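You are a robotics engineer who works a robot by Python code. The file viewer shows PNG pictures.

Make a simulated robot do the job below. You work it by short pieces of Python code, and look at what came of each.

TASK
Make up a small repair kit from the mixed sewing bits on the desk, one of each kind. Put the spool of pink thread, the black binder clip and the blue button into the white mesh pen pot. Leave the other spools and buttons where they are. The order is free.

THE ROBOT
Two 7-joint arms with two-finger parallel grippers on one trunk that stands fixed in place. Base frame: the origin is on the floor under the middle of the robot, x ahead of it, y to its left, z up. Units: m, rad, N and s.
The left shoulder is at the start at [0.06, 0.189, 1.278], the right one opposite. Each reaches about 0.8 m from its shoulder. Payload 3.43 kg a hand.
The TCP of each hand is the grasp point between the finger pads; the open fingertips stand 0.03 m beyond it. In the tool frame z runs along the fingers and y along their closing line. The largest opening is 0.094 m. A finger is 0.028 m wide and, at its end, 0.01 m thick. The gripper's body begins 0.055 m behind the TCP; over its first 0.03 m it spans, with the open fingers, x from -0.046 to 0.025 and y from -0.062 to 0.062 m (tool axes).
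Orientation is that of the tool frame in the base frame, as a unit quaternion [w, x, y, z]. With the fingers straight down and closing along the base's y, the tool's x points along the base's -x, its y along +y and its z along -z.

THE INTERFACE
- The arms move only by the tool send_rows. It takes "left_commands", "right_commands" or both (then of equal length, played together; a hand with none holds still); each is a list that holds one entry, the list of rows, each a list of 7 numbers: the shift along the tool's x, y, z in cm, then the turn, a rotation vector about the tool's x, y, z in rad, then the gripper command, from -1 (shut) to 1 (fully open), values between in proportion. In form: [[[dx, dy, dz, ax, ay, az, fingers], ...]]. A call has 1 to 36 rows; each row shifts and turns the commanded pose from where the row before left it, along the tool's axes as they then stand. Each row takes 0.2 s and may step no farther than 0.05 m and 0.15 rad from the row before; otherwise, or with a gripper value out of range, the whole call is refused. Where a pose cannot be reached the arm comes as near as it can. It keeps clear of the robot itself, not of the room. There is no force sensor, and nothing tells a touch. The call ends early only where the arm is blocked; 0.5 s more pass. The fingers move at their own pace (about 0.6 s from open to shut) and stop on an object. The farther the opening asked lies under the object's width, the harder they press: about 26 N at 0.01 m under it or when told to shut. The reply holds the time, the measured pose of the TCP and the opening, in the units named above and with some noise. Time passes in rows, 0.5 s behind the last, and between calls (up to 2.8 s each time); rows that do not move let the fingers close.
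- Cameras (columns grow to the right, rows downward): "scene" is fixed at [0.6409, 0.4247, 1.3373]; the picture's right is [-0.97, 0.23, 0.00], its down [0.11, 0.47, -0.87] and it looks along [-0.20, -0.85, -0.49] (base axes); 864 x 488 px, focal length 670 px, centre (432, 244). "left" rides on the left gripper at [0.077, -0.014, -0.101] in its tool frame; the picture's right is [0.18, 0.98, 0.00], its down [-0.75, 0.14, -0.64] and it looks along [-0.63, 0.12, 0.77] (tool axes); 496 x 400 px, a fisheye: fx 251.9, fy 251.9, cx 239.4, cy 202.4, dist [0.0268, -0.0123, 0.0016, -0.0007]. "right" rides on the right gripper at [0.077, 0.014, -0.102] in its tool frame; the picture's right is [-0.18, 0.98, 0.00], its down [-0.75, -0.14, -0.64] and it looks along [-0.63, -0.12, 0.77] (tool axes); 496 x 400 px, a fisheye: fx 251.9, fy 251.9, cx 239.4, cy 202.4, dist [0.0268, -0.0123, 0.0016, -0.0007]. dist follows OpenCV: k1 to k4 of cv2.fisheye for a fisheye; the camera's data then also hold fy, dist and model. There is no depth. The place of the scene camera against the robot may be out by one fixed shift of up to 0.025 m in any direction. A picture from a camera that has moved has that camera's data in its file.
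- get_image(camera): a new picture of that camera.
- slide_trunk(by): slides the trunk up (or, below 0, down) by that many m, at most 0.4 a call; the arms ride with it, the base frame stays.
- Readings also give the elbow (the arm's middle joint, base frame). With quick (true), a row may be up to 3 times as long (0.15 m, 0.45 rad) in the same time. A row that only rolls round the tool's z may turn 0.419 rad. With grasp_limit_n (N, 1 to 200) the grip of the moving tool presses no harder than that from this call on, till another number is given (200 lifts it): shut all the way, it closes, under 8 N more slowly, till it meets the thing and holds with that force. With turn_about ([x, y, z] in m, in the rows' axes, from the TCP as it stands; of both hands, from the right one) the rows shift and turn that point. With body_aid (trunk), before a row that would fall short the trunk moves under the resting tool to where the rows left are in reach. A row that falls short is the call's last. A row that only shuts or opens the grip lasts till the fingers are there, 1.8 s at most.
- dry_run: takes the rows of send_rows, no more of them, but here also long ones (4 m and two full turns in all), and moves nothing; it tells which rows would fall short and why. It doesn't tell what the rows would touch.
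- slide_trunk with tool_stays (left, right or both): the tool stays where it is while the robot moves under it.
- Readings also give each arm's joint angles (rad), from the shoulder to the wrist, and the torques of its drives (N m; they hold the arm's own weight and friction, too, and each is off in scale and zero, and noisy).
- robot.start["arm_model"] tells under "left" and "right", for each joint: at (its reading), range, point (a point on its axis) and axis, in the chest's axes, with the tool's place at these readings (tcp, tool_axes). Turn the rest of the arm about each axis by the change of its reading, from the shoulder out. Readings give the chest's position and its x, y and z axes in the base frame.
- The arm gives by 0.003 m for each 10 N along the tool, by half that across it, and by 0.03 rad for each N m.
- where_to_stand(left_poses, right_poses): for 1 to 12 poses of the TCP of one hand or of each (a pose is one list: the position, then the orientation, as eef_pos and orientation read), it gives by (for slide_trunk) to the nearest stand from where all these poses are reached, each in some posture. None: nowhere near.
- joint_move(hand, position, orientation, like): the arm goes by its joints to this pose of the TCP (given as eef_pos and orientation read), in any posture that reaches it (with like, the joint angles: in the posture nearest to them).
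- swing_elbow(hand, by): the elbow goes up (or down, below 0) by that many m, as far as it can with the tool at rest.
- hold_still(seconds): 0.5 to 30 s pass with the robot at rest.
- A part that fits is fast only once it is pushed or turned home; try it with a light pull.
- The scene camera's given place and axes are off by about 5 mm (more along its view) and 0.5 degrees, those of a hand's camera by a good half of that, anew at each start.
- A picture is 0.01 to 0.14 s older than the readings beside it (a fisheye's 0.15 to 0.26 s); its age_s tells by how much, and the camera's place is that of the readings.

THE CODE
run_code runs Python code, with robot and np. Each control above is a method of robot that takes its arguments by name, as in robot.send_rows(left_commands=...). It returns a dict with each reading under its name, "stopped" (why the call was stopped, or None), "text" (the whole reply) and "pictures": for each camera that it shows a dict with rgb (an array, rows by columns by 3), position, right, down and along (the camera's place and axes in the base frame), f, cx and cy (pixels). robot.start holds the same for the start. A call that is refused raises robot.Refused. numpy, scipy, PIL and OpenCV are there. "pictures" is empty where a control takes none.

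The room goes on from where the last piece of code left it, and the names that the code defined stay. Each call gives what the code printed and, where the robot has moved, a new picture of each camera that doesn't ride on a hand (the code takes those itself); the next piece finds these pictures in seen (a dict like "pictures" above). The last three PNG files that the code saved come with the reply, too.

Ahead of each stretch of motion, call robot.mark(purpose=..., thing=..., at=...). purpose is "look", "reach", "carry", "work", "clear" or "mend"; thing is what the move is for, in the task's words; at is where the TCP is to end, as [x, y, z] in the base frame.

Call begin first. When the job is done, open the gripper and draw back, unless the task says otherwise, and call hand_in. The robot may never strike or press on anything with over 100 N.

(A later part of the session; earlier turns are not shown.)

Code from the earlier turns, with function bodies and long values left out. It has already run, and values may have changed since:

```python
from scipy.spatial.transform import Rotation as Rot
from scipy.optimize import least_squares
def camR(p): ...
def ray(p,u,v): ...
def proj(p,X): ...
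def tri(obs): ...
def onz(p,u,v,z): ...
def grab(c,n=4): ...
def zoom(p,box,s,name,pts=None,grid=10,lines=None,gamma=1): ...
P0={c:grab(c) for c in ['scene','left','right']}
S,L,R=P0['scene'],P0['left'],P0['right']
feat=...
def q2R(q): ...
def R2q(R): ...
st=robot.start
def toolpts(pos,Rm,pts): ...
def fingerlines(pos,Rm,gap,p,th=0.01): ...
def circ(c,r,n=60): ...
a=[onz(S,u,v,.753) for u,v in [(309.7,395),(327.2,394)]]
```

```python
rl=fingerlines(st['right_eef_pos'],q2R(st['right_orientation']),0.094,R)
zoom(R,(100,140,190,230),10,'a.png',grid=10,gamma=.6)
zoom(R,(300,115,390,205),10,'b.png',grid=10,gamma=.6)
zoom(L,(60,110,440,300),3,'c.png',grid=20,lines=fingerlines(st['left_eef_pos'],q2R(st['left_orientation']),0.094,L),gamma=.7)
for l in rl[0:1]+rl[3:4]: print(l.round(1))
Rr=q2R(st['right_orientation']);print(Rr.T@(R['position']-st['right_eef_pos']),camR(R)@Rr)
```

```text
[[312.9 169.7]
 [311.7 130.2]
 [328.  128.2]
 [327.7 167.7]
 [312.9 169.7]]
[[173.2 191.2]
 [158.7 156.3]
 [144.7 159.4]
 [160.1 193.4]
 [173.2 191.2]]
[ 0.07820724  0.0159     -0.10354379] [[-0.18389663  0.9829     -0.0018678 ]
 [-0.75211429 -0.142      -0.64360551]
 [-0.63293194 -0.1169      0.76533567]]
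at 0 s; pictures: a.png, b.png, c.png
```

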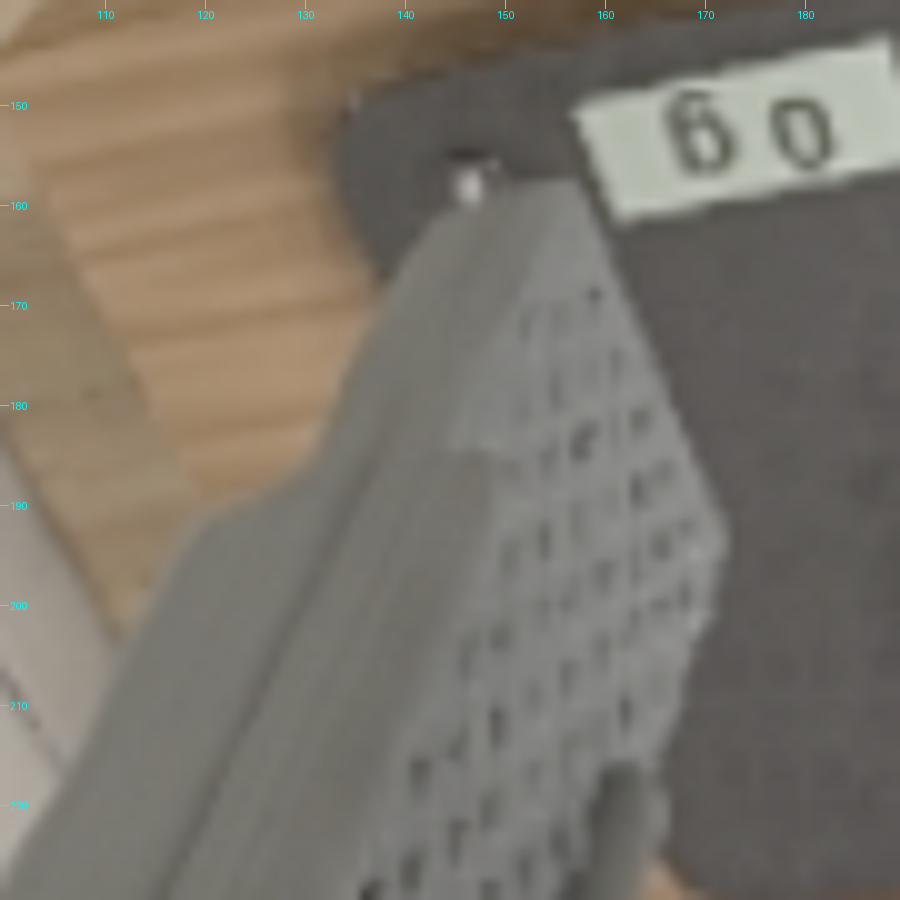

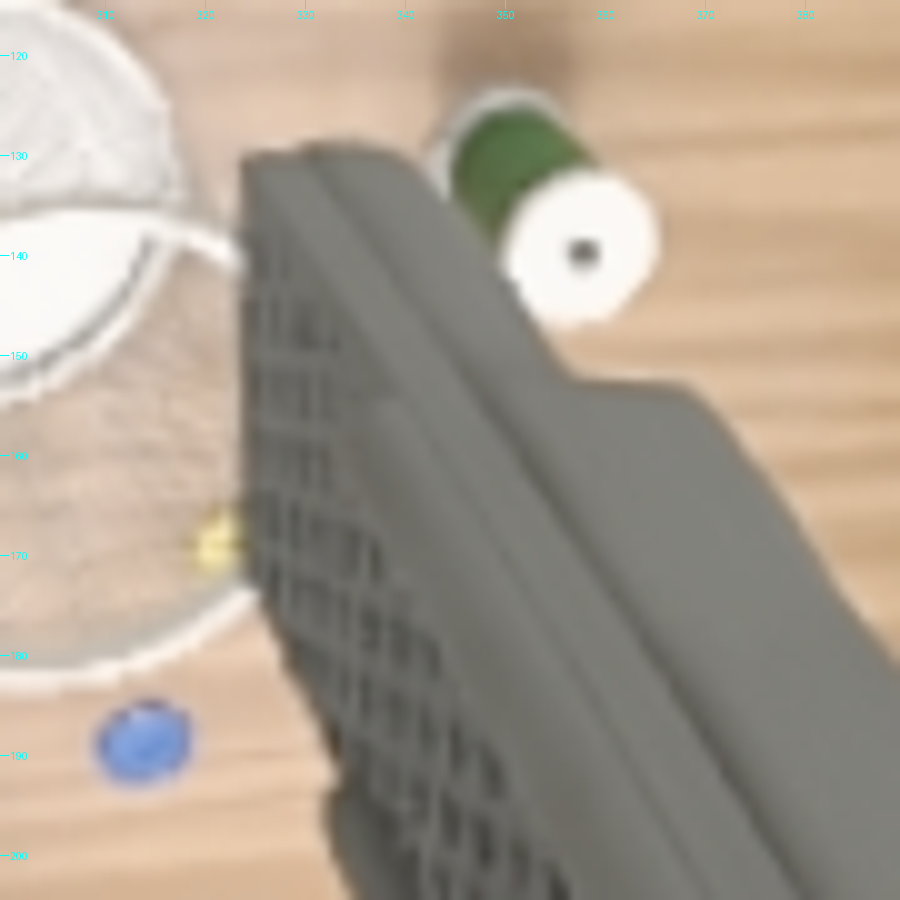

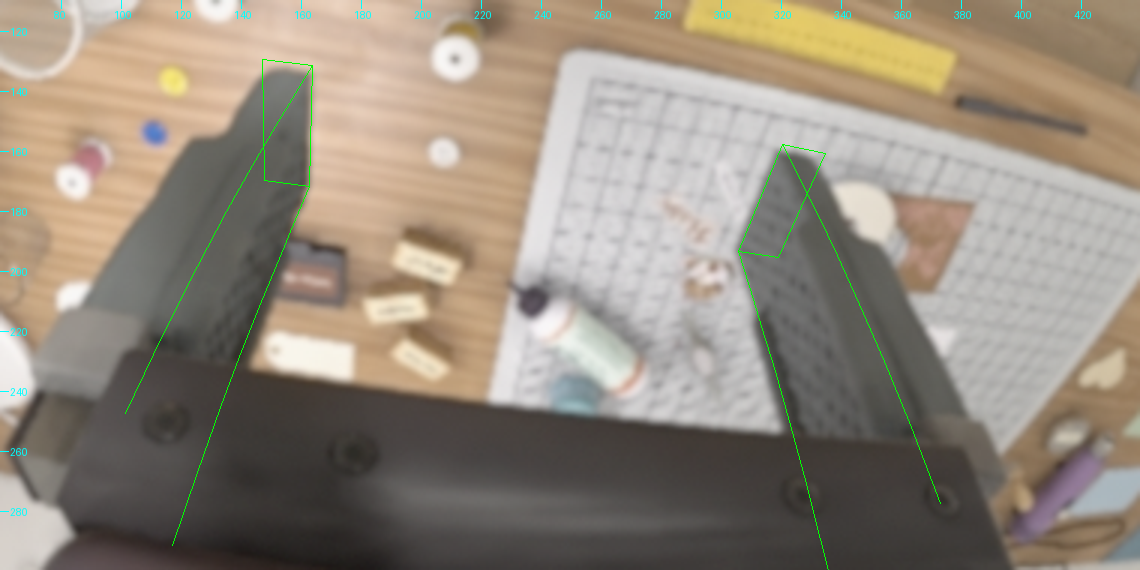

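```python
for i in range(3):
    r=robot.get_image(camera='right');print(r.keys(),r['pictures']['right']['position'],r['pictures']['right']['along'])
zoom(R,(70,240,430,310),4,'a.png',grid=10,gamma=.45)
zoom(L,(80,220,400,300),4,'b.png',grid=10,gamma=.45)
zoom(L,(130,120,350,210),6,'c.png',grid=10,gamma=.6)
```

```text
dict_keys(['stopped', 'text', 'taken', 'pictures']) [ 0.2931 -0.3357  1.1672] [ 0.6314 -0.1169 -0.7666]
dict_keys(['stopped', 'text', 'taken', 'pictures']) [ 0.2931 -0.3357  1.1672] [ 0.6314 -0.1169 -0.7666]
dict_keys(['stopped', 'text', 'taken', 'pictures']) [ 0.2931 -0.3357  1.1672] [ 0.6314 -0.1169 -0.7666]
at 0 s; pictures: a.png, b.png, c.png
```

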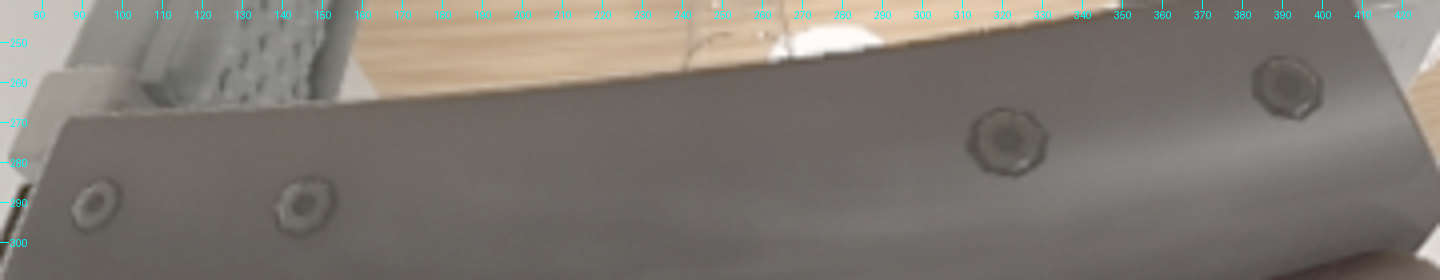

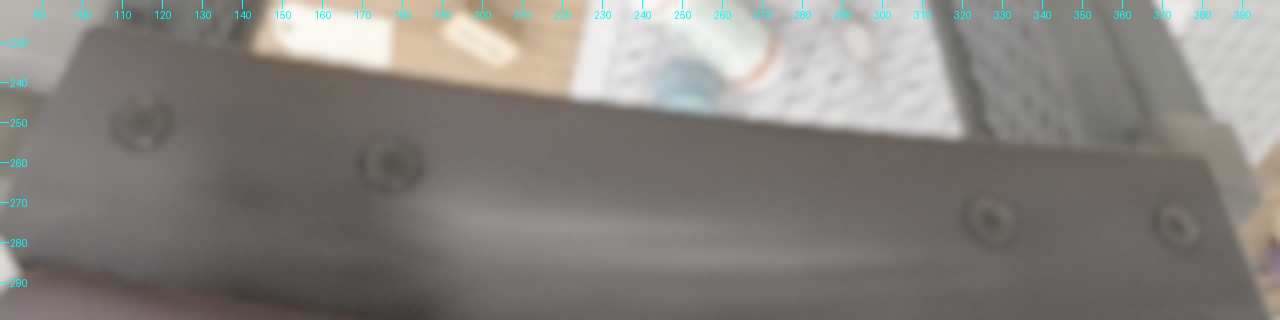

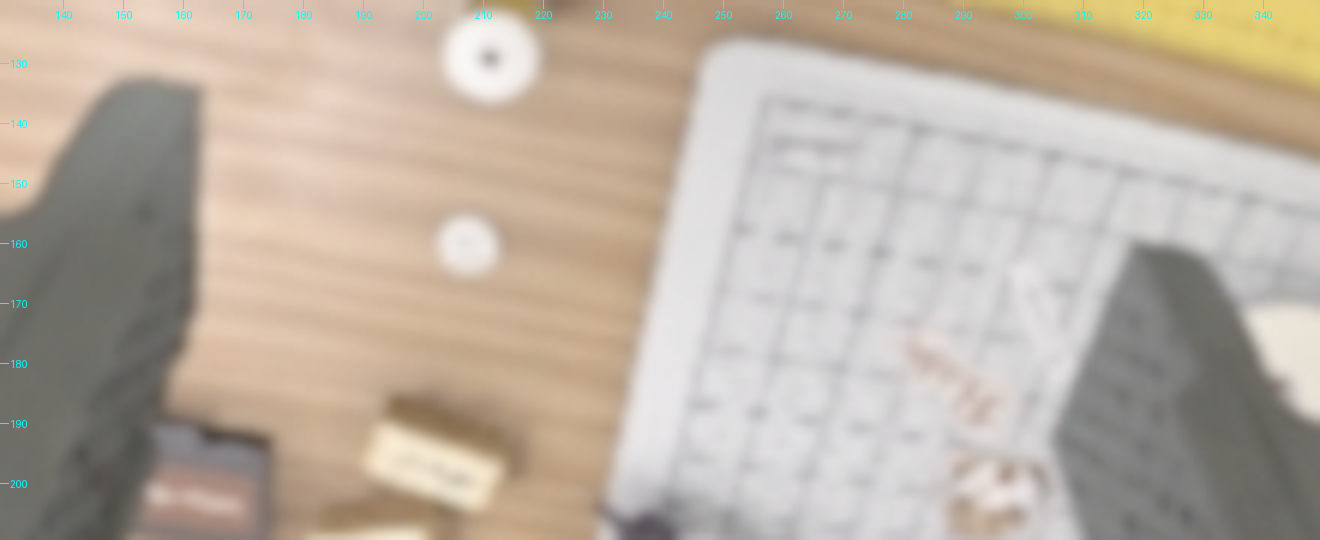

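```python
def orth(M):
    U,_,V=np.linalg.svd(np.array(M,float));return U@V
NOM={'right':(np.array([.0769,.0144,-.1015]),orth([[-.1836,.983,0],[-.7537,-.1406,-.642],[-.631,-.118,.7667]])),
     'left':(np.array([.0769,-.0144,-.1015]),orth([[.1836,.983,0],[-.7537,.1406,-.642],[-.631,.118,.7667]]))}
def toolcam(h):
    p=dict(P0[h]);p['position']=NOM[h][0];p['right'],p['down'],p['along']=NOM[h][1];return p
def tool_of(p,h='right'):
    Rt=orth(camR(p)).T@NOM[h][1]
    return np.array(p['position'])-Rt@NOM[h][0],Rt
def corr(p,c):
    M=orth(camR(p));q=dict(p);q['position']=np.array(p['position'])+M.T@c[:3]
    M2=Rot.from_rotvec(c[3:]).as_matrix().T@M;q['right'],q['down'],q['along']=M2;return q
views={'S0':('scene',S),'L0':('left',L),'R0':('right',R),'TL':('left',toolcam('left')),'TR':('right',toolcam('right'))}
OBS=[]
for k,f in feat.items():
    if k in('rim','bot'): continue
    for vn,q in zip(['S0','L0','R0'],f):
        if q: OBS.append((vn,k,q,0.5))
# gripper points (tool frame)
GP={'tA':([.014,-.047,.03],(163,134),(157.5,157.3)),'tB':([-.014,-.047,.03],(162.3,173),(172.7,193)),
    'tC':([.014,.047,.03],(318,159.5),(323.6,130.2)),'tD':([-.014,.047,.03],(305,192.5),(323.8,171))}
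SC={'s1':((114.6,250.2),(93.1,290.2)),'s2':((177.4,260.2),(145.8,290.6)),'s3':((326.9,274.6),(321.3,274.6)),'s4':((373.3,275.2),(391.1,261.1))}
FIX=[] # extra known tool points: (view, X, uv, sigma)
def solve(verbose=True,extra=None):
    names=sorted({o[1] for o in OBS})
    X0=[tri([(views[o[0]][1],*o[2]) for o in OBS if o[1]==n])[0] for n in names]
    x0=np.r_[np.zeros(18),[.022,-.065,.025,.045],[.014,.047,.03],np.ravel(X0)]
    def unpack(x): return {'scene':x[0:6],'left':x[6:12],'right':x[12:18]},x[18:22],x[22:25],dict(zip(names,x[25:].reshape(-1,3)))
    def res(x):
        C,s,t,X=unpack(x);V={k:corr(p,C[c]) for k,(c,p) in views.items()};r=[]
        r+=list(C['scene']/[.012,.012,.015,.009,.009,.009])
        for h in('left','right'): r+=list(C[h]/[.003,.003,.006,.005,.005,.005])
        r+=list((t-[.014,.047,.03])/[.0007,.0007,.0004])
        for vn,n,q,sg in OBS: r+=list((proj(V[vn],X[n])-q)/sg)
        for n,(Xg,ql,qr) in GP.items():
            Xg=np.sign(Xg)*t
            r+=list((proj(V['TL'],Xg)-ql)/1.);r+=list((proj(V['TR'],Xg)-qr)/.7)
        for n,y in zip(SC,[-s[3],-s[2],s[2],s[3]]):
            r+=list((proj(V['TL'],[s[0],y,s[1]])-SC[n][0])/1.);r+=list((proj(V['TR'],[s[0],y,s[1]])-SC[n][1])/1.)
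        for vn,Xg,q,sg in FIX: r+=list((proj(V[vn],Xg)-q)/sg)
        r+=[(X['blue'][2]-X['yellow'][2])/.0005,(X['blue'][2]-X['white'][2])/.0007,(X['pink'][2]-X['green'][2])/.0005,(X['pink'][2]-X['ysp'][2])/.0005]
        if extra: r+=extra(V,X)
        return np.array(r)
    o=least_squares(res,x0,x_scale=.001);C,s,t,X=unpack(o.x)
    sd=np.sqrt(np.diag(np.linalg.inv(o.jac.T@o.jac)))
    if verbose:
        print('cost',2*o.cost,len(o.fun)-len(x0))
        for c in C: print(c,C[c].round(4))
        print('sdR',sd[12:18].round(4),'screws',s.round(4),'tip',t.round(4))
        for i,n in enumerate(names): print(n,X[n].round(4),sd[25+3*i:28+3*i].round(4))
        print(o.fun.round(1))
    return C,X
FIX+= [('S0',toolpts(*tool_of(L,'left'),[[-.014,-.047,.03]])[0],(554.5,218),1.5),('S0',toolpts(*tool_of(L,'left'),[[.014,-.047,.03]])[0],(585.5,215.3),1.5)]
C,X=solve()
print(tool_of(R),tool_of(L,'left'))
```

```text
cost 13.994697474361143 48
scene [ 0.0001  0.0047  0.014  -0.0012  0.0008 -0.0085]
left [-0.0002 -0.0012 -0.002  -0.0004  0.0012  0.003 ]
right [-0.0018 -0.002   0.0089  0.0003  0.0008 -0.0015]
sdR [0.0005 0.0006 0.0016 0.0033 0.003  0.0022] screws [ 0.024  -0.0629  0.0213  0.0389] tip [0.0135 0.0473 0.03  ]
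blue [ 0.6263 -0.2409  0.7489] [0.0026 0.0012 0.0032]
green [ 0.5004 -0.1698  0.7902] [0.0016 0.001  0.0026]
pink [ 0.6503 -0.2957  0.7903] [0.0027 0.0013 0.0027]
white [ 0.6111 -0.0206  0.749 ] [0.0026 0.0015 0.0032]
yellow [ 0.5807 -0.2209  0.7489] [0.0023 0.0014 0.0032]
ysp [ 0.5205 -0.0205  0.7904] [0.0019 0.0013 0.0027]
[ 0.   0.4  0.9 -0.1  0.1 -0.9 -0.1 -0.4 -0.3 -0.1  0.2  0.6 -0.6 -0.7
  1.5  0.1  0.2 -0.3 -0.8  0.4 -0.1 -0.1  0.3 -0.3  0.1 -0.1 -0.5  0.1
 -0.3  0.2  0.2  0.1  0.1  0.2  0.  -0.3  0.5  0.2 -0.2 -0.1  0.  -0.
 -0.1  0.1  0.  -0.2 -0.1  0.2 -0.1 -0.3  0.   0.6 -0.4  0.1  0.3  0.6
 -1.3 -0.1  0.8  0.2 -0.5  0.5  0.  -0.7  0.1  0.1  0.1  0.1 -0.1  0.2
 -0.1 -0.1  0.2 -0.5 -0.3 -0.2 -0.  -0.3 -0.1 -0.1  0.8  0.2 -0.1 -0.3
  0.3  0.2 -0.1 -0.  -0.1  0.3 -0.1]
(array([ 0.37004154, -0.34996381,  1.06571225]), array([[-9.99999840e-01,  3.34276706e-04,  4.56848507e-04],
       [ 3.35005158e-04,  9.99998671e-01,  1.59537108e-03],
       [-4.56314604e-04,  1.59552387e-03, -9.99998623e-01]])) (array([0.41385853, 0.00955692, 1.10699097]), array([[-9.99999816e-01,  3.90135408e-04, -4.63787642e-04],
       [ 3.89280860e-04,  9.99998229e-01,  1.84120612e-03],
       [ 4.64505140e-04,  1.84102524e-03, -9.99998197e-01]]))
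at 0 s; pictures: none, as the robot has not moved
```

```python
TR=corr(toolcam('right'),C['right']);TL=corr(toolcam('left'),C['left'])
def onx(p,u,v,x):
    o,d=ray(p,u,v);return o+d*(x-o[0])/d[0]
for n,(u,v) in {'padtip':(323.6,130.2),'padback':(330,129.5),'tipouter':(340,130.5),'stepin':(357,152.3),'stepout':(369,153.5),'thicktop':(412,214),'knuckle':(418,214.5),'knuckle2':(431,236),'knin':(388,218),'Ltipouter':(146,160.5),'Lstepin':(130.5,186),'Lstepout':(119,191),'Lthicktop':(87,256),'Lkn':(82,257)}.items():
    print(n,[onx(TR,u,v,x).round(4) for x in (.014,.016)])
Sc=corr(S,C['scene']);pl,Rl=tool_of(L,'left')
def scene_tool(u,v,y):
    o,d=ray(Sc,u,v);o=Rl.T@(o-pl);d=Rl.T@d;return o+d*(y-o[1])/d[1]
for n,(u,v) in {'thickbotL':(620,250),'thickbotR':(660,246.5),'thicktopL':(628.5,191),'thicktopR':(672,187.5),'kntopL':(632,175),'kntopR':(677.5,172),'tipL':(611,284),'tipR':(649,280)}.items():
    print(n,[scene_tool(u,v,y).round(4) for y in (.057,.062)])
zoom(S,(595,140,700,295),8,'a.png',grid=10,gamma=.7)
zoom(R,(310,115,450,260),7,'b.png',grid=10,gamma=.6)
```

```text
padtip [array([0.014 , 0.0468, 0.0289]), array([0.016 , 0.0456, 0.0248])]
padback [array([0.014 , 0.0504, 0.0289]), array([0.016 , 0.0491, 0.0248])]
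tipouter [array([0.014 , 0.0553, 0.0264]), array([0.016 , 0.0539, 0.0223])]
stepin [array([0.014 , 0.0554, 0.0023]), array([ 0.016 ,  0.0539, -0.001 ])]
stepout [array([0.014 , 0.0606, 0.0001]), array([ 0.016 ,  0.0589, -0.0031])]
thicktop [array([ 0.014 ,  0.0601, -0.0405]), array([ 0.016 ,  0.0585, -0.0423])]
knuckle [array([ 0.014 ,  0.0623, -0.0412]), array([ 0.016 ,  0.0606, -0.043 ])]
knuckle2 [array([ 0.014 ,  0.062 , -0.0512]), array([ 0.016 ,  0.0603, -0.0526])]
knin [array([ 0.014 ,  0.0505, -0.0403]), array([ 0.016 ,  0.0492, -0.0421])]
Ltipouter [array([ 0.014 , -0.0541,  0.0282]), array([ 0.016 , -0.0519,  0.0241])]
Lstepin [array([ 0.014 , -0.055 ,  0.0035]), array([ 0.016 , -0.0527,  0.0002])]
Lstepout [array([ 0.014 , -0.0611,  0.0009]), array([ 0.016 , -0.0586, -0.0023])]
Lthicktop [array([ 0.014 , -0.0599, -0.0411]), array([ 0.016 , -0.0575, -0.0428])]
Lkn [array([ 0.014 , -0.0625, -0.0414]), array([ 0.016 , -0.06  , -0.0432])]
thickbotL [array([-0.0124,  0.057 ,  0.002 ]), array([-0.0154,  0.062 , -0.0012])]
thickbotR [array([0.0173, 0.057 , 0.0029]), array([ 0.0138,  0.062 , -0.0003])]
thicktopL [array([-0.0133,  0.057 , -0.0413]), array([-0.0163,  0.062 , -0.0438])]
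thicktopR [array([ 0.0175,  0.057 , -0.0407]), array([ 0.014 ,  0.062 , -0.0433])]
kntopL [array([-0.0127,  0.057 , -0.0522]), array([-0.0157,  0.062 , -0.0546])]
kntopR [array([ 0.0192,  0.057 , -0.0514]), array([ 0.0157,  0.062 , -0.0538])]
tipL [array([-0.0149,  0.057 ,  0.0285]), array([-0.0179,  0.062 ,  0.0249])]
tipR [array([0.0139, 0.057 , 0.0292]), array([0.0105, 0.062 , 0.0256])]
at 0 s; pictures: a.png, b.png
```

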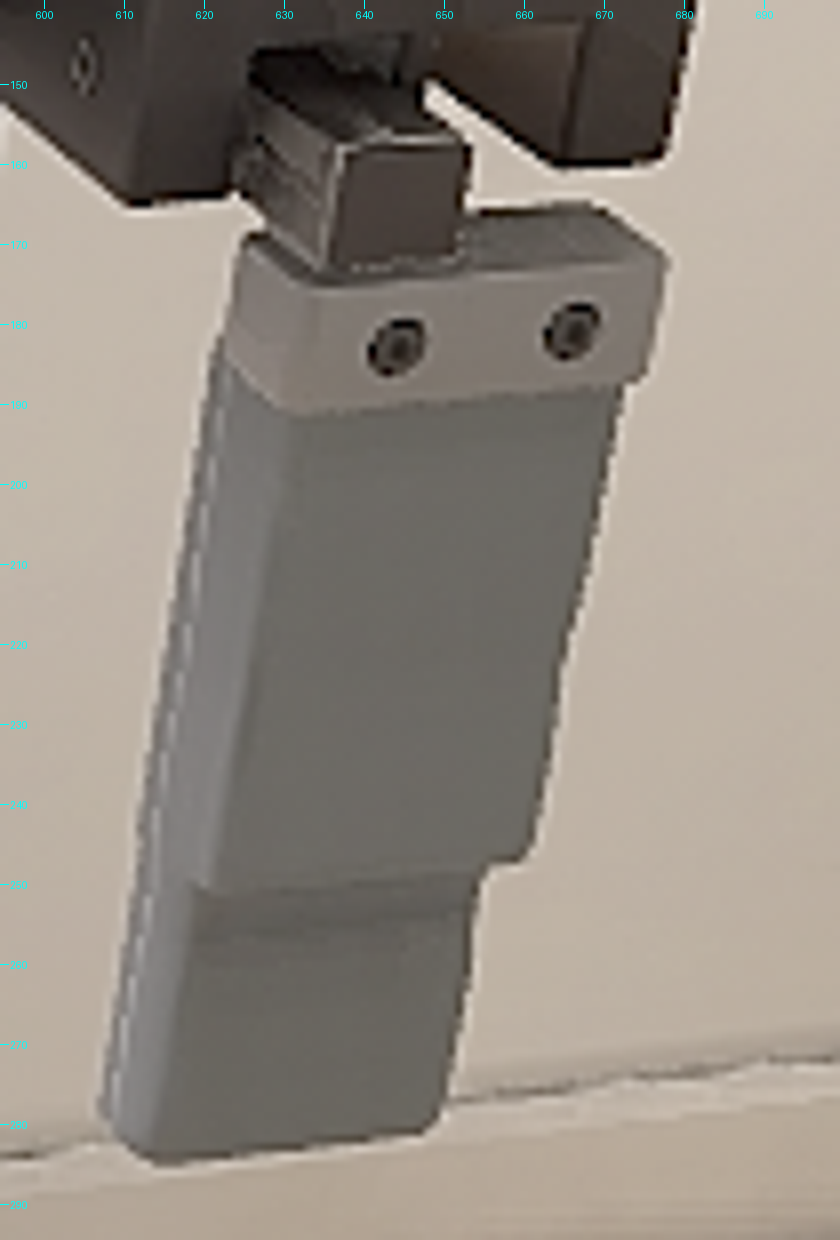

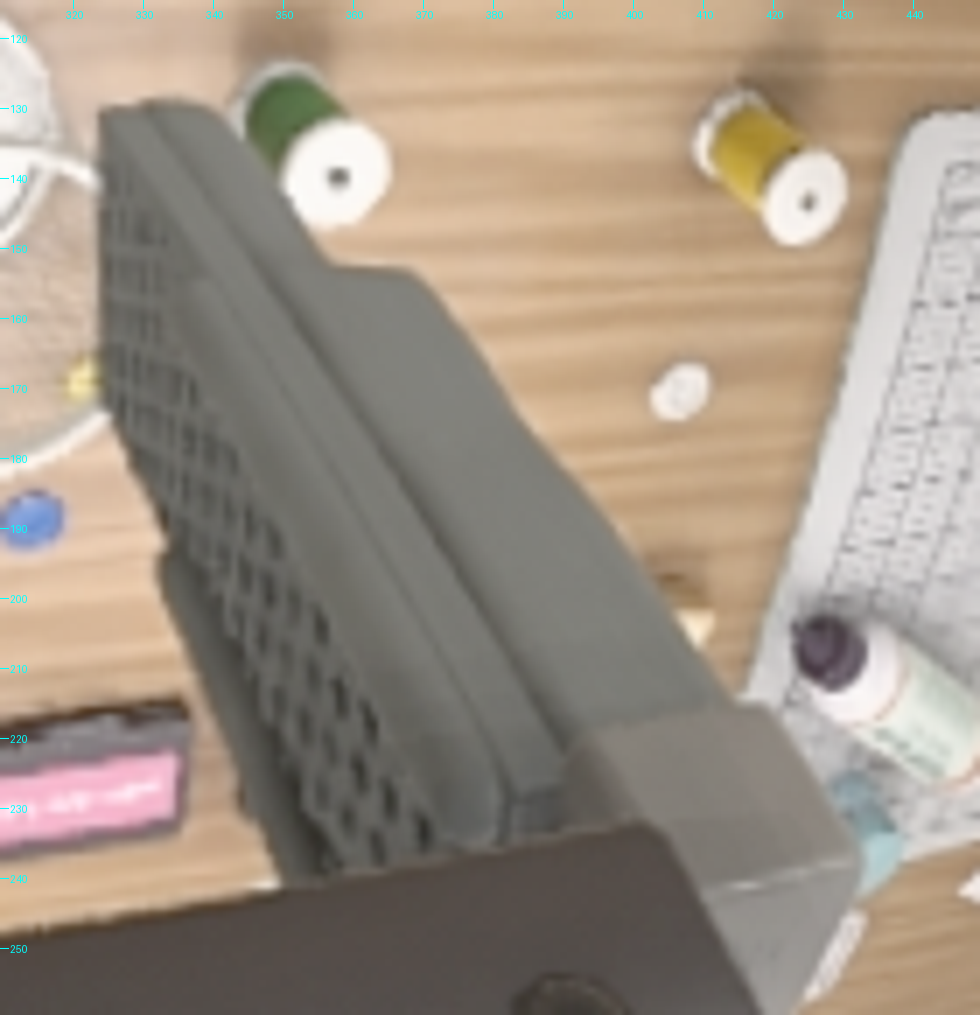

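```python
RD=np.diag([-1.,1,-1])
def ori(yaw,tilt,side=0):
    # yaw about base z, tilt about the closing axis (fingertips away from the robot)
    return Rot.from_euler('z',yaw,degrees=True).as_matrix()@Rot.from_euler('y',-tilt,degrees=True).as_matrix()@Rot.from_euler('x',side,degrees=True).as_matrix()@RD
print(ori(-25,8).round(3))
AM=st['arm_model']['right']
def fk(q,chest):
    T=np.eye(4);pts=[]
    for i in range(7):
        p=np.array(AM['point'][i]);a=np.array(AM['axis'][i]);a=a/np.linalg.norm(a)
        pts.append(T[:3,:3]@p+T[:3,3])
        Ri=Rot.from_rotvec(a*(q[i]-AM['at'][i])).as_matrix();Ti=np.eye(4);Ti[:3,:3]=Ri;Ti[:3,3]=p-Ri@p;T=T@Ti
    tcp=T[:3,:3]@np.array(AM['tcp'])+T[:3,3];Rt=T[:3,:3]@orth(np.array(AM['tool_axes']).T)
    return tcp+chest,Rt,np.array(pts)+chest
lo,hi=np.array(AM['range']).T
def ik(pos,Rm,chest,q0):
    def f(q):
        t,Rt,_=fk(q,chest);return np.r_[(t-pos)*10,Rot.from_matrix(Rt@Rm.T).as_rotvec()*2,(q-q0)*.002]
    o=least_squares(f,np.clip(q0,lo+.03,hi-.03),bounds=(lo+.02,hi-.02));return o.x,np.linalg.norm(o.fun[:6])
DZ=0.746
poses={'btn':([.626,-.241,DZ+.031],ori(-25,6)),'btn8':([.626,-.241,DZ+.031],ori(-25,8)),'btnup':([.62,-.24,DZ+.1],ori(-25,6)),'clip':([.632,-.168,DZ+.034],ori(-40,12)),'spool':([.645,-.296,DZ+.055],ori(-10,10)),'spoolup':([.63,-.296,DZ+.16],ori(-10,10)),
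'over':([.495,-.275,.91],ori(-20,0)),'in':([.495,-.275,.80],ori(-20,0))}
for dz in (-.13,-.16,-.19):
    ch=np.array([0.002,-.0016,1.2776+dz])
    for n,(p,Rm) in poses.items():
        q,e=ik(np.array(p),Rm,ch,np.array([.1,.9,.8,.5,0,.8,0]));print(dz,n,q.round(2),round(e,4),fk(q,ch)[2][[3,5]].round(3).tolist())
print(robot.where_to_stand(right_poses=[list(p)+R2q(Rm) for p,Rm in poses.values()])['text'])
```

```text
[[-0.897  0.423  0.126]
 [ 0.419  0.906 -0.059]
 [-0.139  0.    -0.99 ]]
-0.13 btn [ 0.08  1.42  0.4   0.31 -0.05  0.9   0.39] 0.0 [[0.361, -0.213, 1.098], [0.607, -0.232, 0.981]]
-0.13 btn8 [ 0.07  1.37  0.48  0.32 -0.07  0.84  0.4 ] 0.0 [[0.358, -0.211, 1.104], [0.6, -0.229, 0.98]]
-0.13 btnup [ 0.08  1.1   0.62  0.4  -0.05  0.92  0.38] 0.0 [[0.353, -0.212, 1.162], [0.601, -0.231, 1.05]]
-0.13 clip [-0.09  1.36  0.51  0.28 -0.2   0.85  0.91] 0.0 [[0.356, -0.163, 1.101], [0.599, -0.141, 0.981]]
-0.13 spool [ 0.18  1.43  0.34  0.3   0.    0.89 -0.01] 0.0 [[0.361, -0.244, 1.104], [0.61, -0.29, 1.003]]
-0.13 spoolup [ 0.19  0.96  0.65  0.43  0.    0.93 -0.01] 0.0 [[0.342, -0.242, 1.199], [0.595, -0.29, 1.108]]
-0.13 over [0.19 0.41 1.03 0.9  0.   0.8  0.15] 0.0 [[0.281, -0.233, 1.279], [0.495, -0.275, 1.115]]
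-0.13 in [0.19 0.72 1.06 0.71 0.   0.65 0.15] 0.0 [[0.308, -0.238, 1.2], [0.495, -0.275, 1.005]]
-0.16 btn [ 0.08  1.29  0.5   0.34 -0.05  0.92  0.38] 0.0 [[0.359, -0.213, 1.095], [0.607, -0.232, 0.981]]
-0.16 btn8 [ 0.07  1.24  0.56  0.35 -0.06  0.86  0.4 ] 0.0 [[0.356, -0.211, 1.1], [0.6, -0.229, 0.98]]
-0.16 btnup [ 0.08  1.02  0.61  0.47 -0.04  0.94  0.38] 0.0 [[0.351, -0.212, 1.157], [0.601, -0.231, 1.05]]
-0.16 clip [-0.09  1.24  0.59  0.31 -0.19  0.86  0.9 ] 0.0 [[0.354, -0.163, 1.097], [0.599, -0.141, 0.981]]
-0.16 spool [ 0.18  1.31  0.43  0.33  0.    0.91 -0.01] 0.0 [[0.359, -0.244, 1.1], [0.61, -0.29, 1.003]]
-0.16 spoolup [ 0.19  0.91  0.58  0.55  0.    0.94 -0.01] 0.0 [[0.341, -0.242, 1.196], [0.595, -0.29, 1.108]]
-0.16 over [0.19 0.35 1.01 0.93 0.   0.85 0.15] 0.0 [[0.273, -0.231, 1.267], [0.495, -0.275, 1.115]]
-0.16 in [0.19 0.63 1.07 0.77 0.   0.68 0.15] 0.0 [[0.302, -0.237, 1.194], [0.495, -0.275, 1.005]]
-0.19 btn [ 0.08  1.18  0.55  0.37 -0.04  0.94  0.38] 0.0 [[0.357, -0.212, 1.089], [0.607, -0.232, 0.981]]
-0.19 btn8 [ 0.07  1.13  0.62  0.38 -0.06  0.88  0.4 ] 0.0 [[0.353, -0.211, 1.094], [0.6, -0.229, 0.98]]
-0.19 btnup [ 0.08  0.97  0.52  0.62 -0.04  0.94  0.38] 0.0 [[0.351, -0.212, 1.157], [0.601, -0.231, 1.05]]
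-0.19 clip [-0.09  1.13  0.64  0.34 -0.19  0.89  0.9 ] 0.0 [[0.351, -0.163, 1.091], [0.599, -0.141, 0.981]]
-0.19 spool [ 0.18  1.2   0.49  0.35  0.    0.93 -0.01] 0.0 [[0.357, -0.243, 1.093], [0.61, -0.29, 1.003]]
-0.19 spoolup [ 0.19  0.9   0.41  0.72  0.    0.94 -0.01] 0.0 [[0.341, -0.242, 1.196], [0.595, -0.29, 1.108]]
-0.19 over [0.19 0.3  0.98 0.96 0.   0.91 0.15] 0.0 [[0.264, -0.229, 1.253], [0.495, -0.275, 1.115]]
-0.19 in [0.19 0.54 1.06 0.83 0.   0.72 0.15] 0.0 [[0.295, -0.235, 1.186], [0.495, -0.275, 1.005]]
by: -0.2
at 0 s; pictures: scene
```

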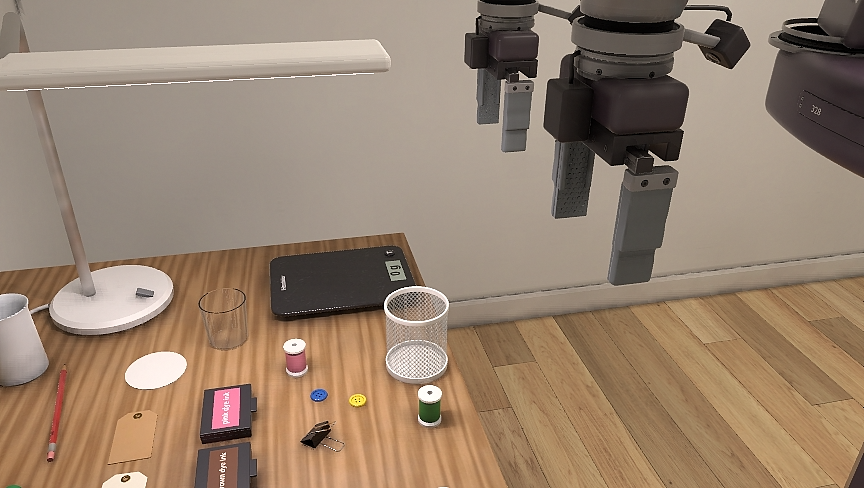

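```python
robot.mark(purpose='reach',thing='blue button',at=[.626,-.241,.777])
r=robot.slide_trunk(by=-0.15);print(r['text'])
P1={c:grab(c,3) for c in ['scene','left','right']}
print(tool_of(P1['right']),tool_of(P1['left'],'left'))
zoom(P1['right'],(0,0,496,300),3,'a.png',grid=20)
zoom(P1['left'],(0,0,496,400),2,'b.png',grid=20)
zoom(P1['scene'],(340,0,864,400),2,'c.png',grid=20)
```

```text
time_s: 2.4
left_eef_pos: [0.413, 0.0101, 0.9581]
left_orientation: [-0.001, 0.0, 1.0, 0.002]
left_finger_gap: 0.0943
left_joint angles: [-0.469, 0.461, 0.314, 1.728, -0.002, 0.639, 0.469]
left_joint torques: [-0.41, -11.02, -9.04, -3.95, 0.07, -0.09, -0.1]
left_elbow: [0.2432, 0.0961, 1.3628]
right_eef_pos: [0.3728, -0.35, 0.9144]
right_orientation: [-0.001, 0.0, 1.0, 0.001]
right_finger_gap: 0.0939
right_joint angles: [0.478, 0.061, 1.066, 1.414, 0.0, 0.602, -0.478]
right_joint torques: [-0.01, -9.11, -9.5, -3.8, -0.03, 0.0, 0.06]
right_elbow: [0.2105, -0.2646, 1.3239]
trunk travel left (down, up): [-0.7, 0.29]
chest position: [0.0014, -0.002, 1.1283]
chest axes: [[1.0, 0.0, -0.0013], [0.0, 1.0, 0.001], [0.0013, -0.001, 1.0]]
(array([ 0.37020349, -0.35031013,  0.91515285]), array([[-0.99999724,  0.00161935, -0.00170424],
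       [ 0.00161743,  0.99999806,  0.00112539],
       [ 0.00170606,  0.00112263, -0.99999791]])) (array([0.41476366, 0.00927315, 0.95732154]), array([[-9.99998823e-01,  5.72002380e-04, -1.42354762e-03],
       [ 5.68959083e-04,  9.99997554e-01,  2.13731345e-03],
       [ 1.42476669e-03,  2.13650100e-03, -9.99996703e-01]]))
at 2 s; pictures: scene, a.png, b.png, c.png
```

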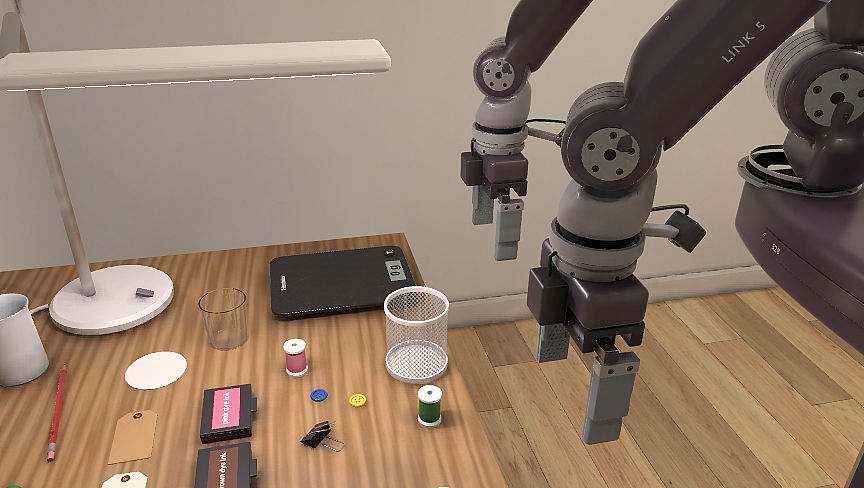

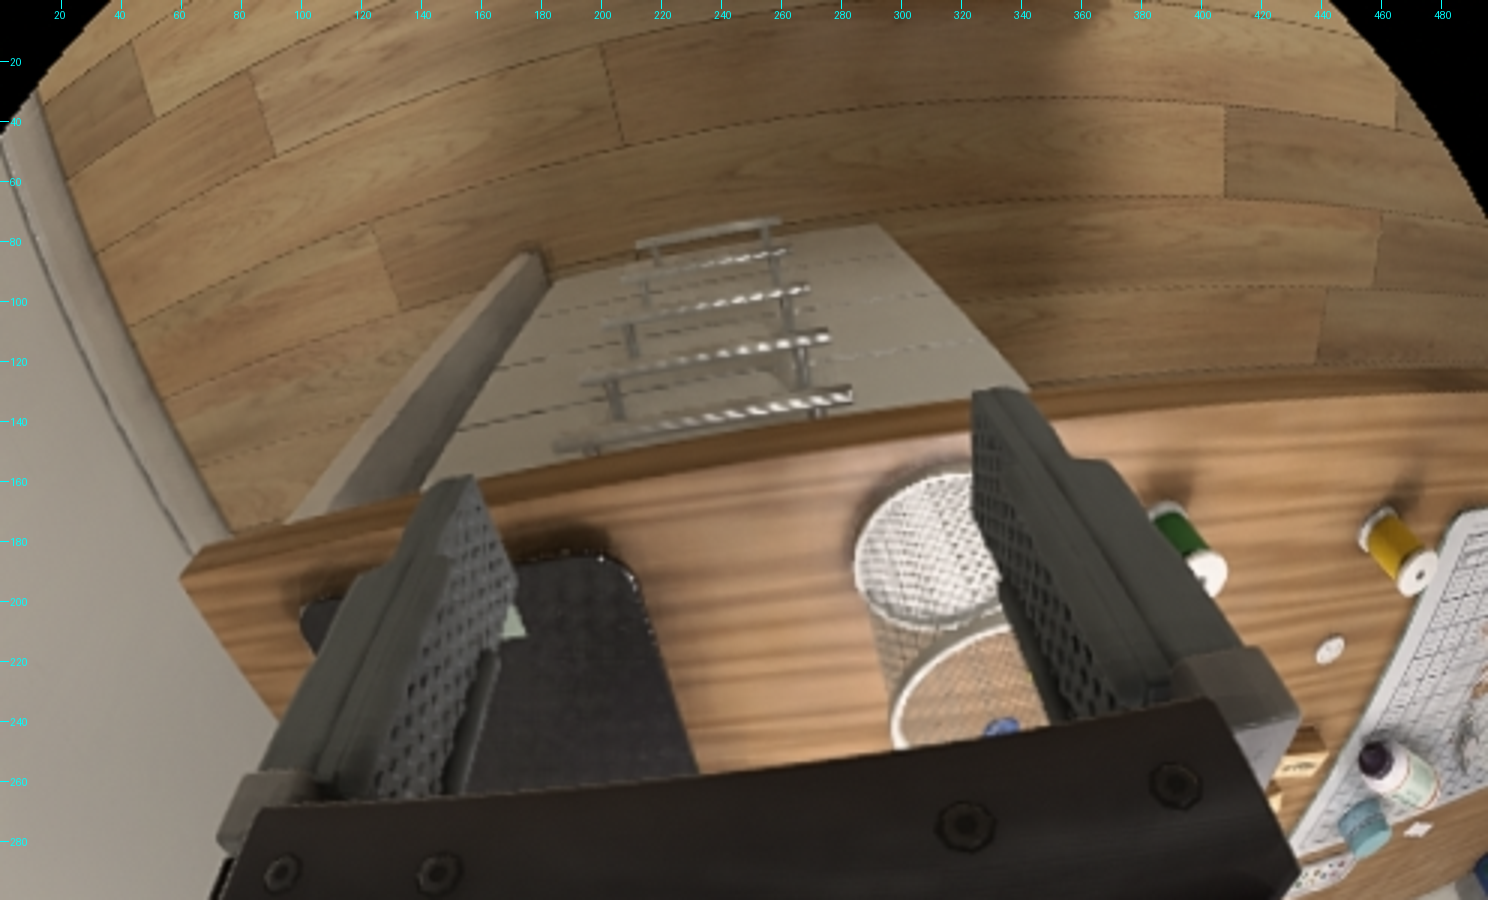

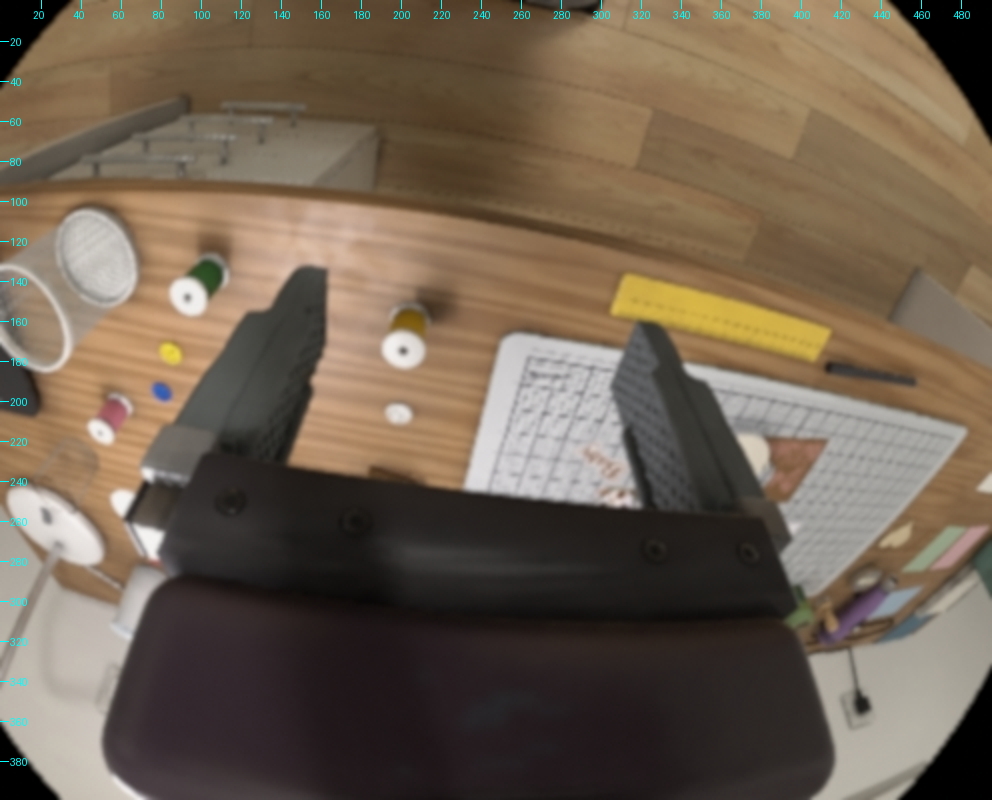

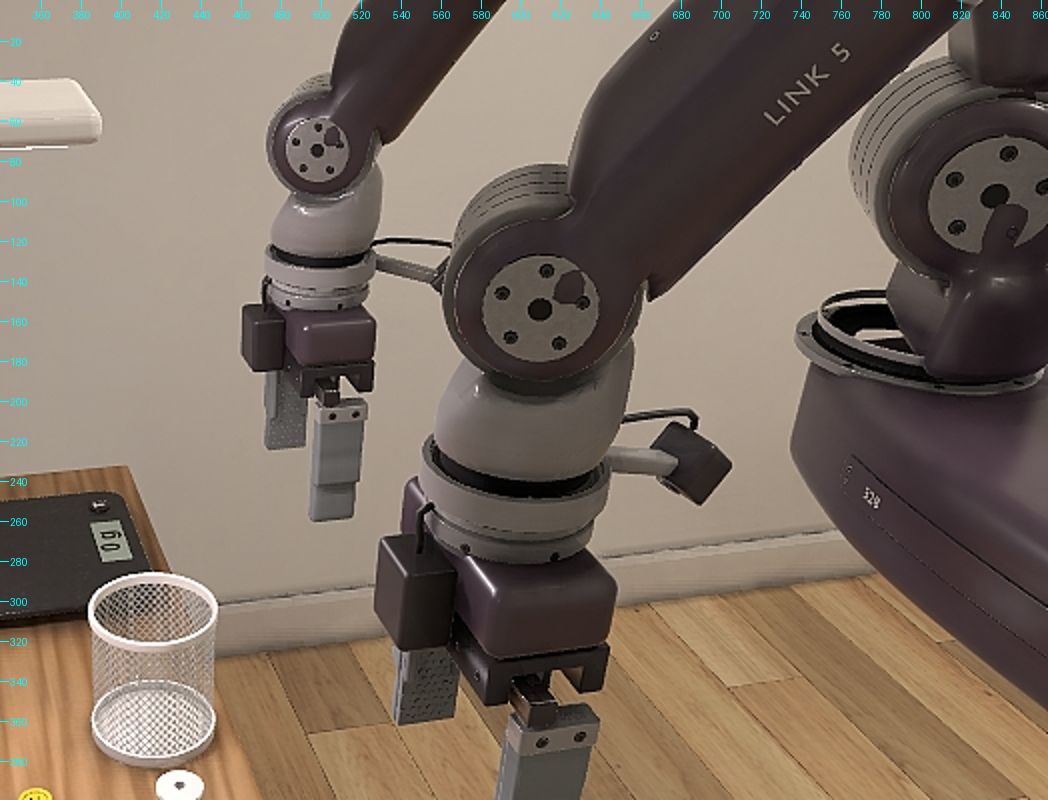

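```python
def blob(p,uv,kind,rad):
    u0,v0=uv
    for it in range(4):
        x0,y0=int(round(u0)),int(round(v0));r_=int(np.ceil(rad))+1
        a=p['rgb'][y0-r_:y0+r_+1,x0-r_:x0+r_+1].astype(float);yy,xx=np.mgrid[y0-r_:y0+r_+1,x0-r_:x0+r_+1]
        m=np.hypot(xx-u0,yy-v0)<=rad
        if kind=='hole': s=-a.mean(2)
        elif kind=='blue': s=(a[...,2]-a[...,0])/(a.sum(2)+30)
        elif kind=='yellow': s=(a[...,1]-a[...,2])/(a.sum(2)+30)
        elif kind=='white': s=a[...,2]
        lo_,hi_=np.percentile(s[m],15),np.percentile(s[m],97 if kind!='hole' else 100)
        w=np.clip(((s-lo_)/(hi_-lo_)-.3)/.4,0,1)*m
        u0,v0=(w*xx).sum()/w.sum(),(w*yy).sum()/w.sum()
    return np.array([u0,v0])
KIND={'pink':'hole','green':'hole','ysp':'hole','blue':'blue','yellow':'yellow','white':'white'}
def addview(vn,cam,p,names,sg=.6):
    views[vn]=(cam,p);pc=corr(p,C[cam]);out=[]
    for n in names:
        uv=proj(pc,X[n]);dist=np.linalg.norm(X[n]-pc['position'])
        rad=(.008 if KIND[n]=='hole' else .017)/dist*p['f']
        q=blob(p,uv,KIND[n],rad);print(vn,n,uv.round(1),q.round(1));OBS.append((vn,n,tuple(q),sg));out.append(q)
    return out
a=addview('L1','left',P1['left'],['pink','green','ysp','blue','yellow','white'])
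b=addview('R1','right',P1['right'],['ysp','white'])
zoom(P1['left'],(0,90,230,240),6,'a.png',pts=a)
zoom(P1['right'],(270,140,496,260),6,'b.png',pts=b)
C,X=solve()
```

```text
L1 pink [ 48.9 216.3] [ 43.8 221.2]
L1 green [ 92.9 148.4] [ 93.3 148.4]
L1 ysp [201.1 174.9] [201.2 175. ]
L1 blue [ 79.8 195.7] [ 80.4 195.6]
L1 yellow [ 84.4 176. ] [ 85.1 175.7]
L1 white [199.1 206.3] [198.8 206.5]
R1 ysp [473.6 191.7] [473.2 192. ]
R1 white [443.1 216.6] [442.9 216.5]
cost 126.72215465301377 64
scene [-0.0037  0.0072  0.0075  0.0025  0.006  -0.011 ]
left [-0.0003 -0.0012 -0.0001  0.0012  0.0027  0.0035]
right [-0.0023 -0.0023  0.0103 -0.0001  0.0049 -0.0023]
sdR [0.0004 0.0005 0.0015 0.0027 0.0025 0.0019] screws [ 0.0242 -0.0622  0.0209  0.0382] tip [0.0133 0.0468 0.03  ]
blue [ 0.6262 -0.2393  0.7486] [0.002  0.0011 0.0021]
green [ 0.5001 -0.1681  0.7907] [0.0013 0.0008 0.0018]
pink [ 0.6507 -0.2954  0.7913] [0.0021 0.0012 0.0018]
white [ 0.6105 -0.0199  0.7488] [0.0019 0.0011 0.0021]
yellow [ 0.5802 -0.2192  0.7486] [0.0018 0.0012 0.0021]
ysp [ 0.5198 -0.02    0.7911] [0.0015 0.0008 0.0019]
[-0.3  0.6  0.5  0.3  0.7 -1.2 -0.1 -0.4 -0.   0.2  0.5  0.7 -0.8 -0.8
  1.7 -0.   1.  -0.5 -0.9 -0.3 -0.  -0.8 -1.2 -2.1  1.7 -1.   0.7  0.2
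 -0.6  0.1  0.4  1.4 -0.1  0.5  0.8 -0.5  1.   0.3 -0.6  0.4  0.9 -0.
  0.  -0.3  0.1 -0.  -0.   0.   0.1 -0.8 -0.3  6.7 -6.3 -1.   0.4 -0.4
  0.4 -1.3  0.8 -1.3  0.9  0.4  0.1  1.1 -0.2  0.1  0.   0.1 -0.4 -0.2
  0.   0.1 -1.2 -0.6  0.6  0.1 -0.5  0.2  0.2 -0.8  0.2 -0.3  0.2  0.
 -0.1  0.4 -0.1  0.1  0.2  0.  -0.3  0.3 -0.  -0.1 -0.2  0.4  0.8  0.
 -0.1 -0.5  0.4 -0.4  0.1 -0.  -0.3  1.2  0.4]
at 2 s; pictures: a.png, b.png
```

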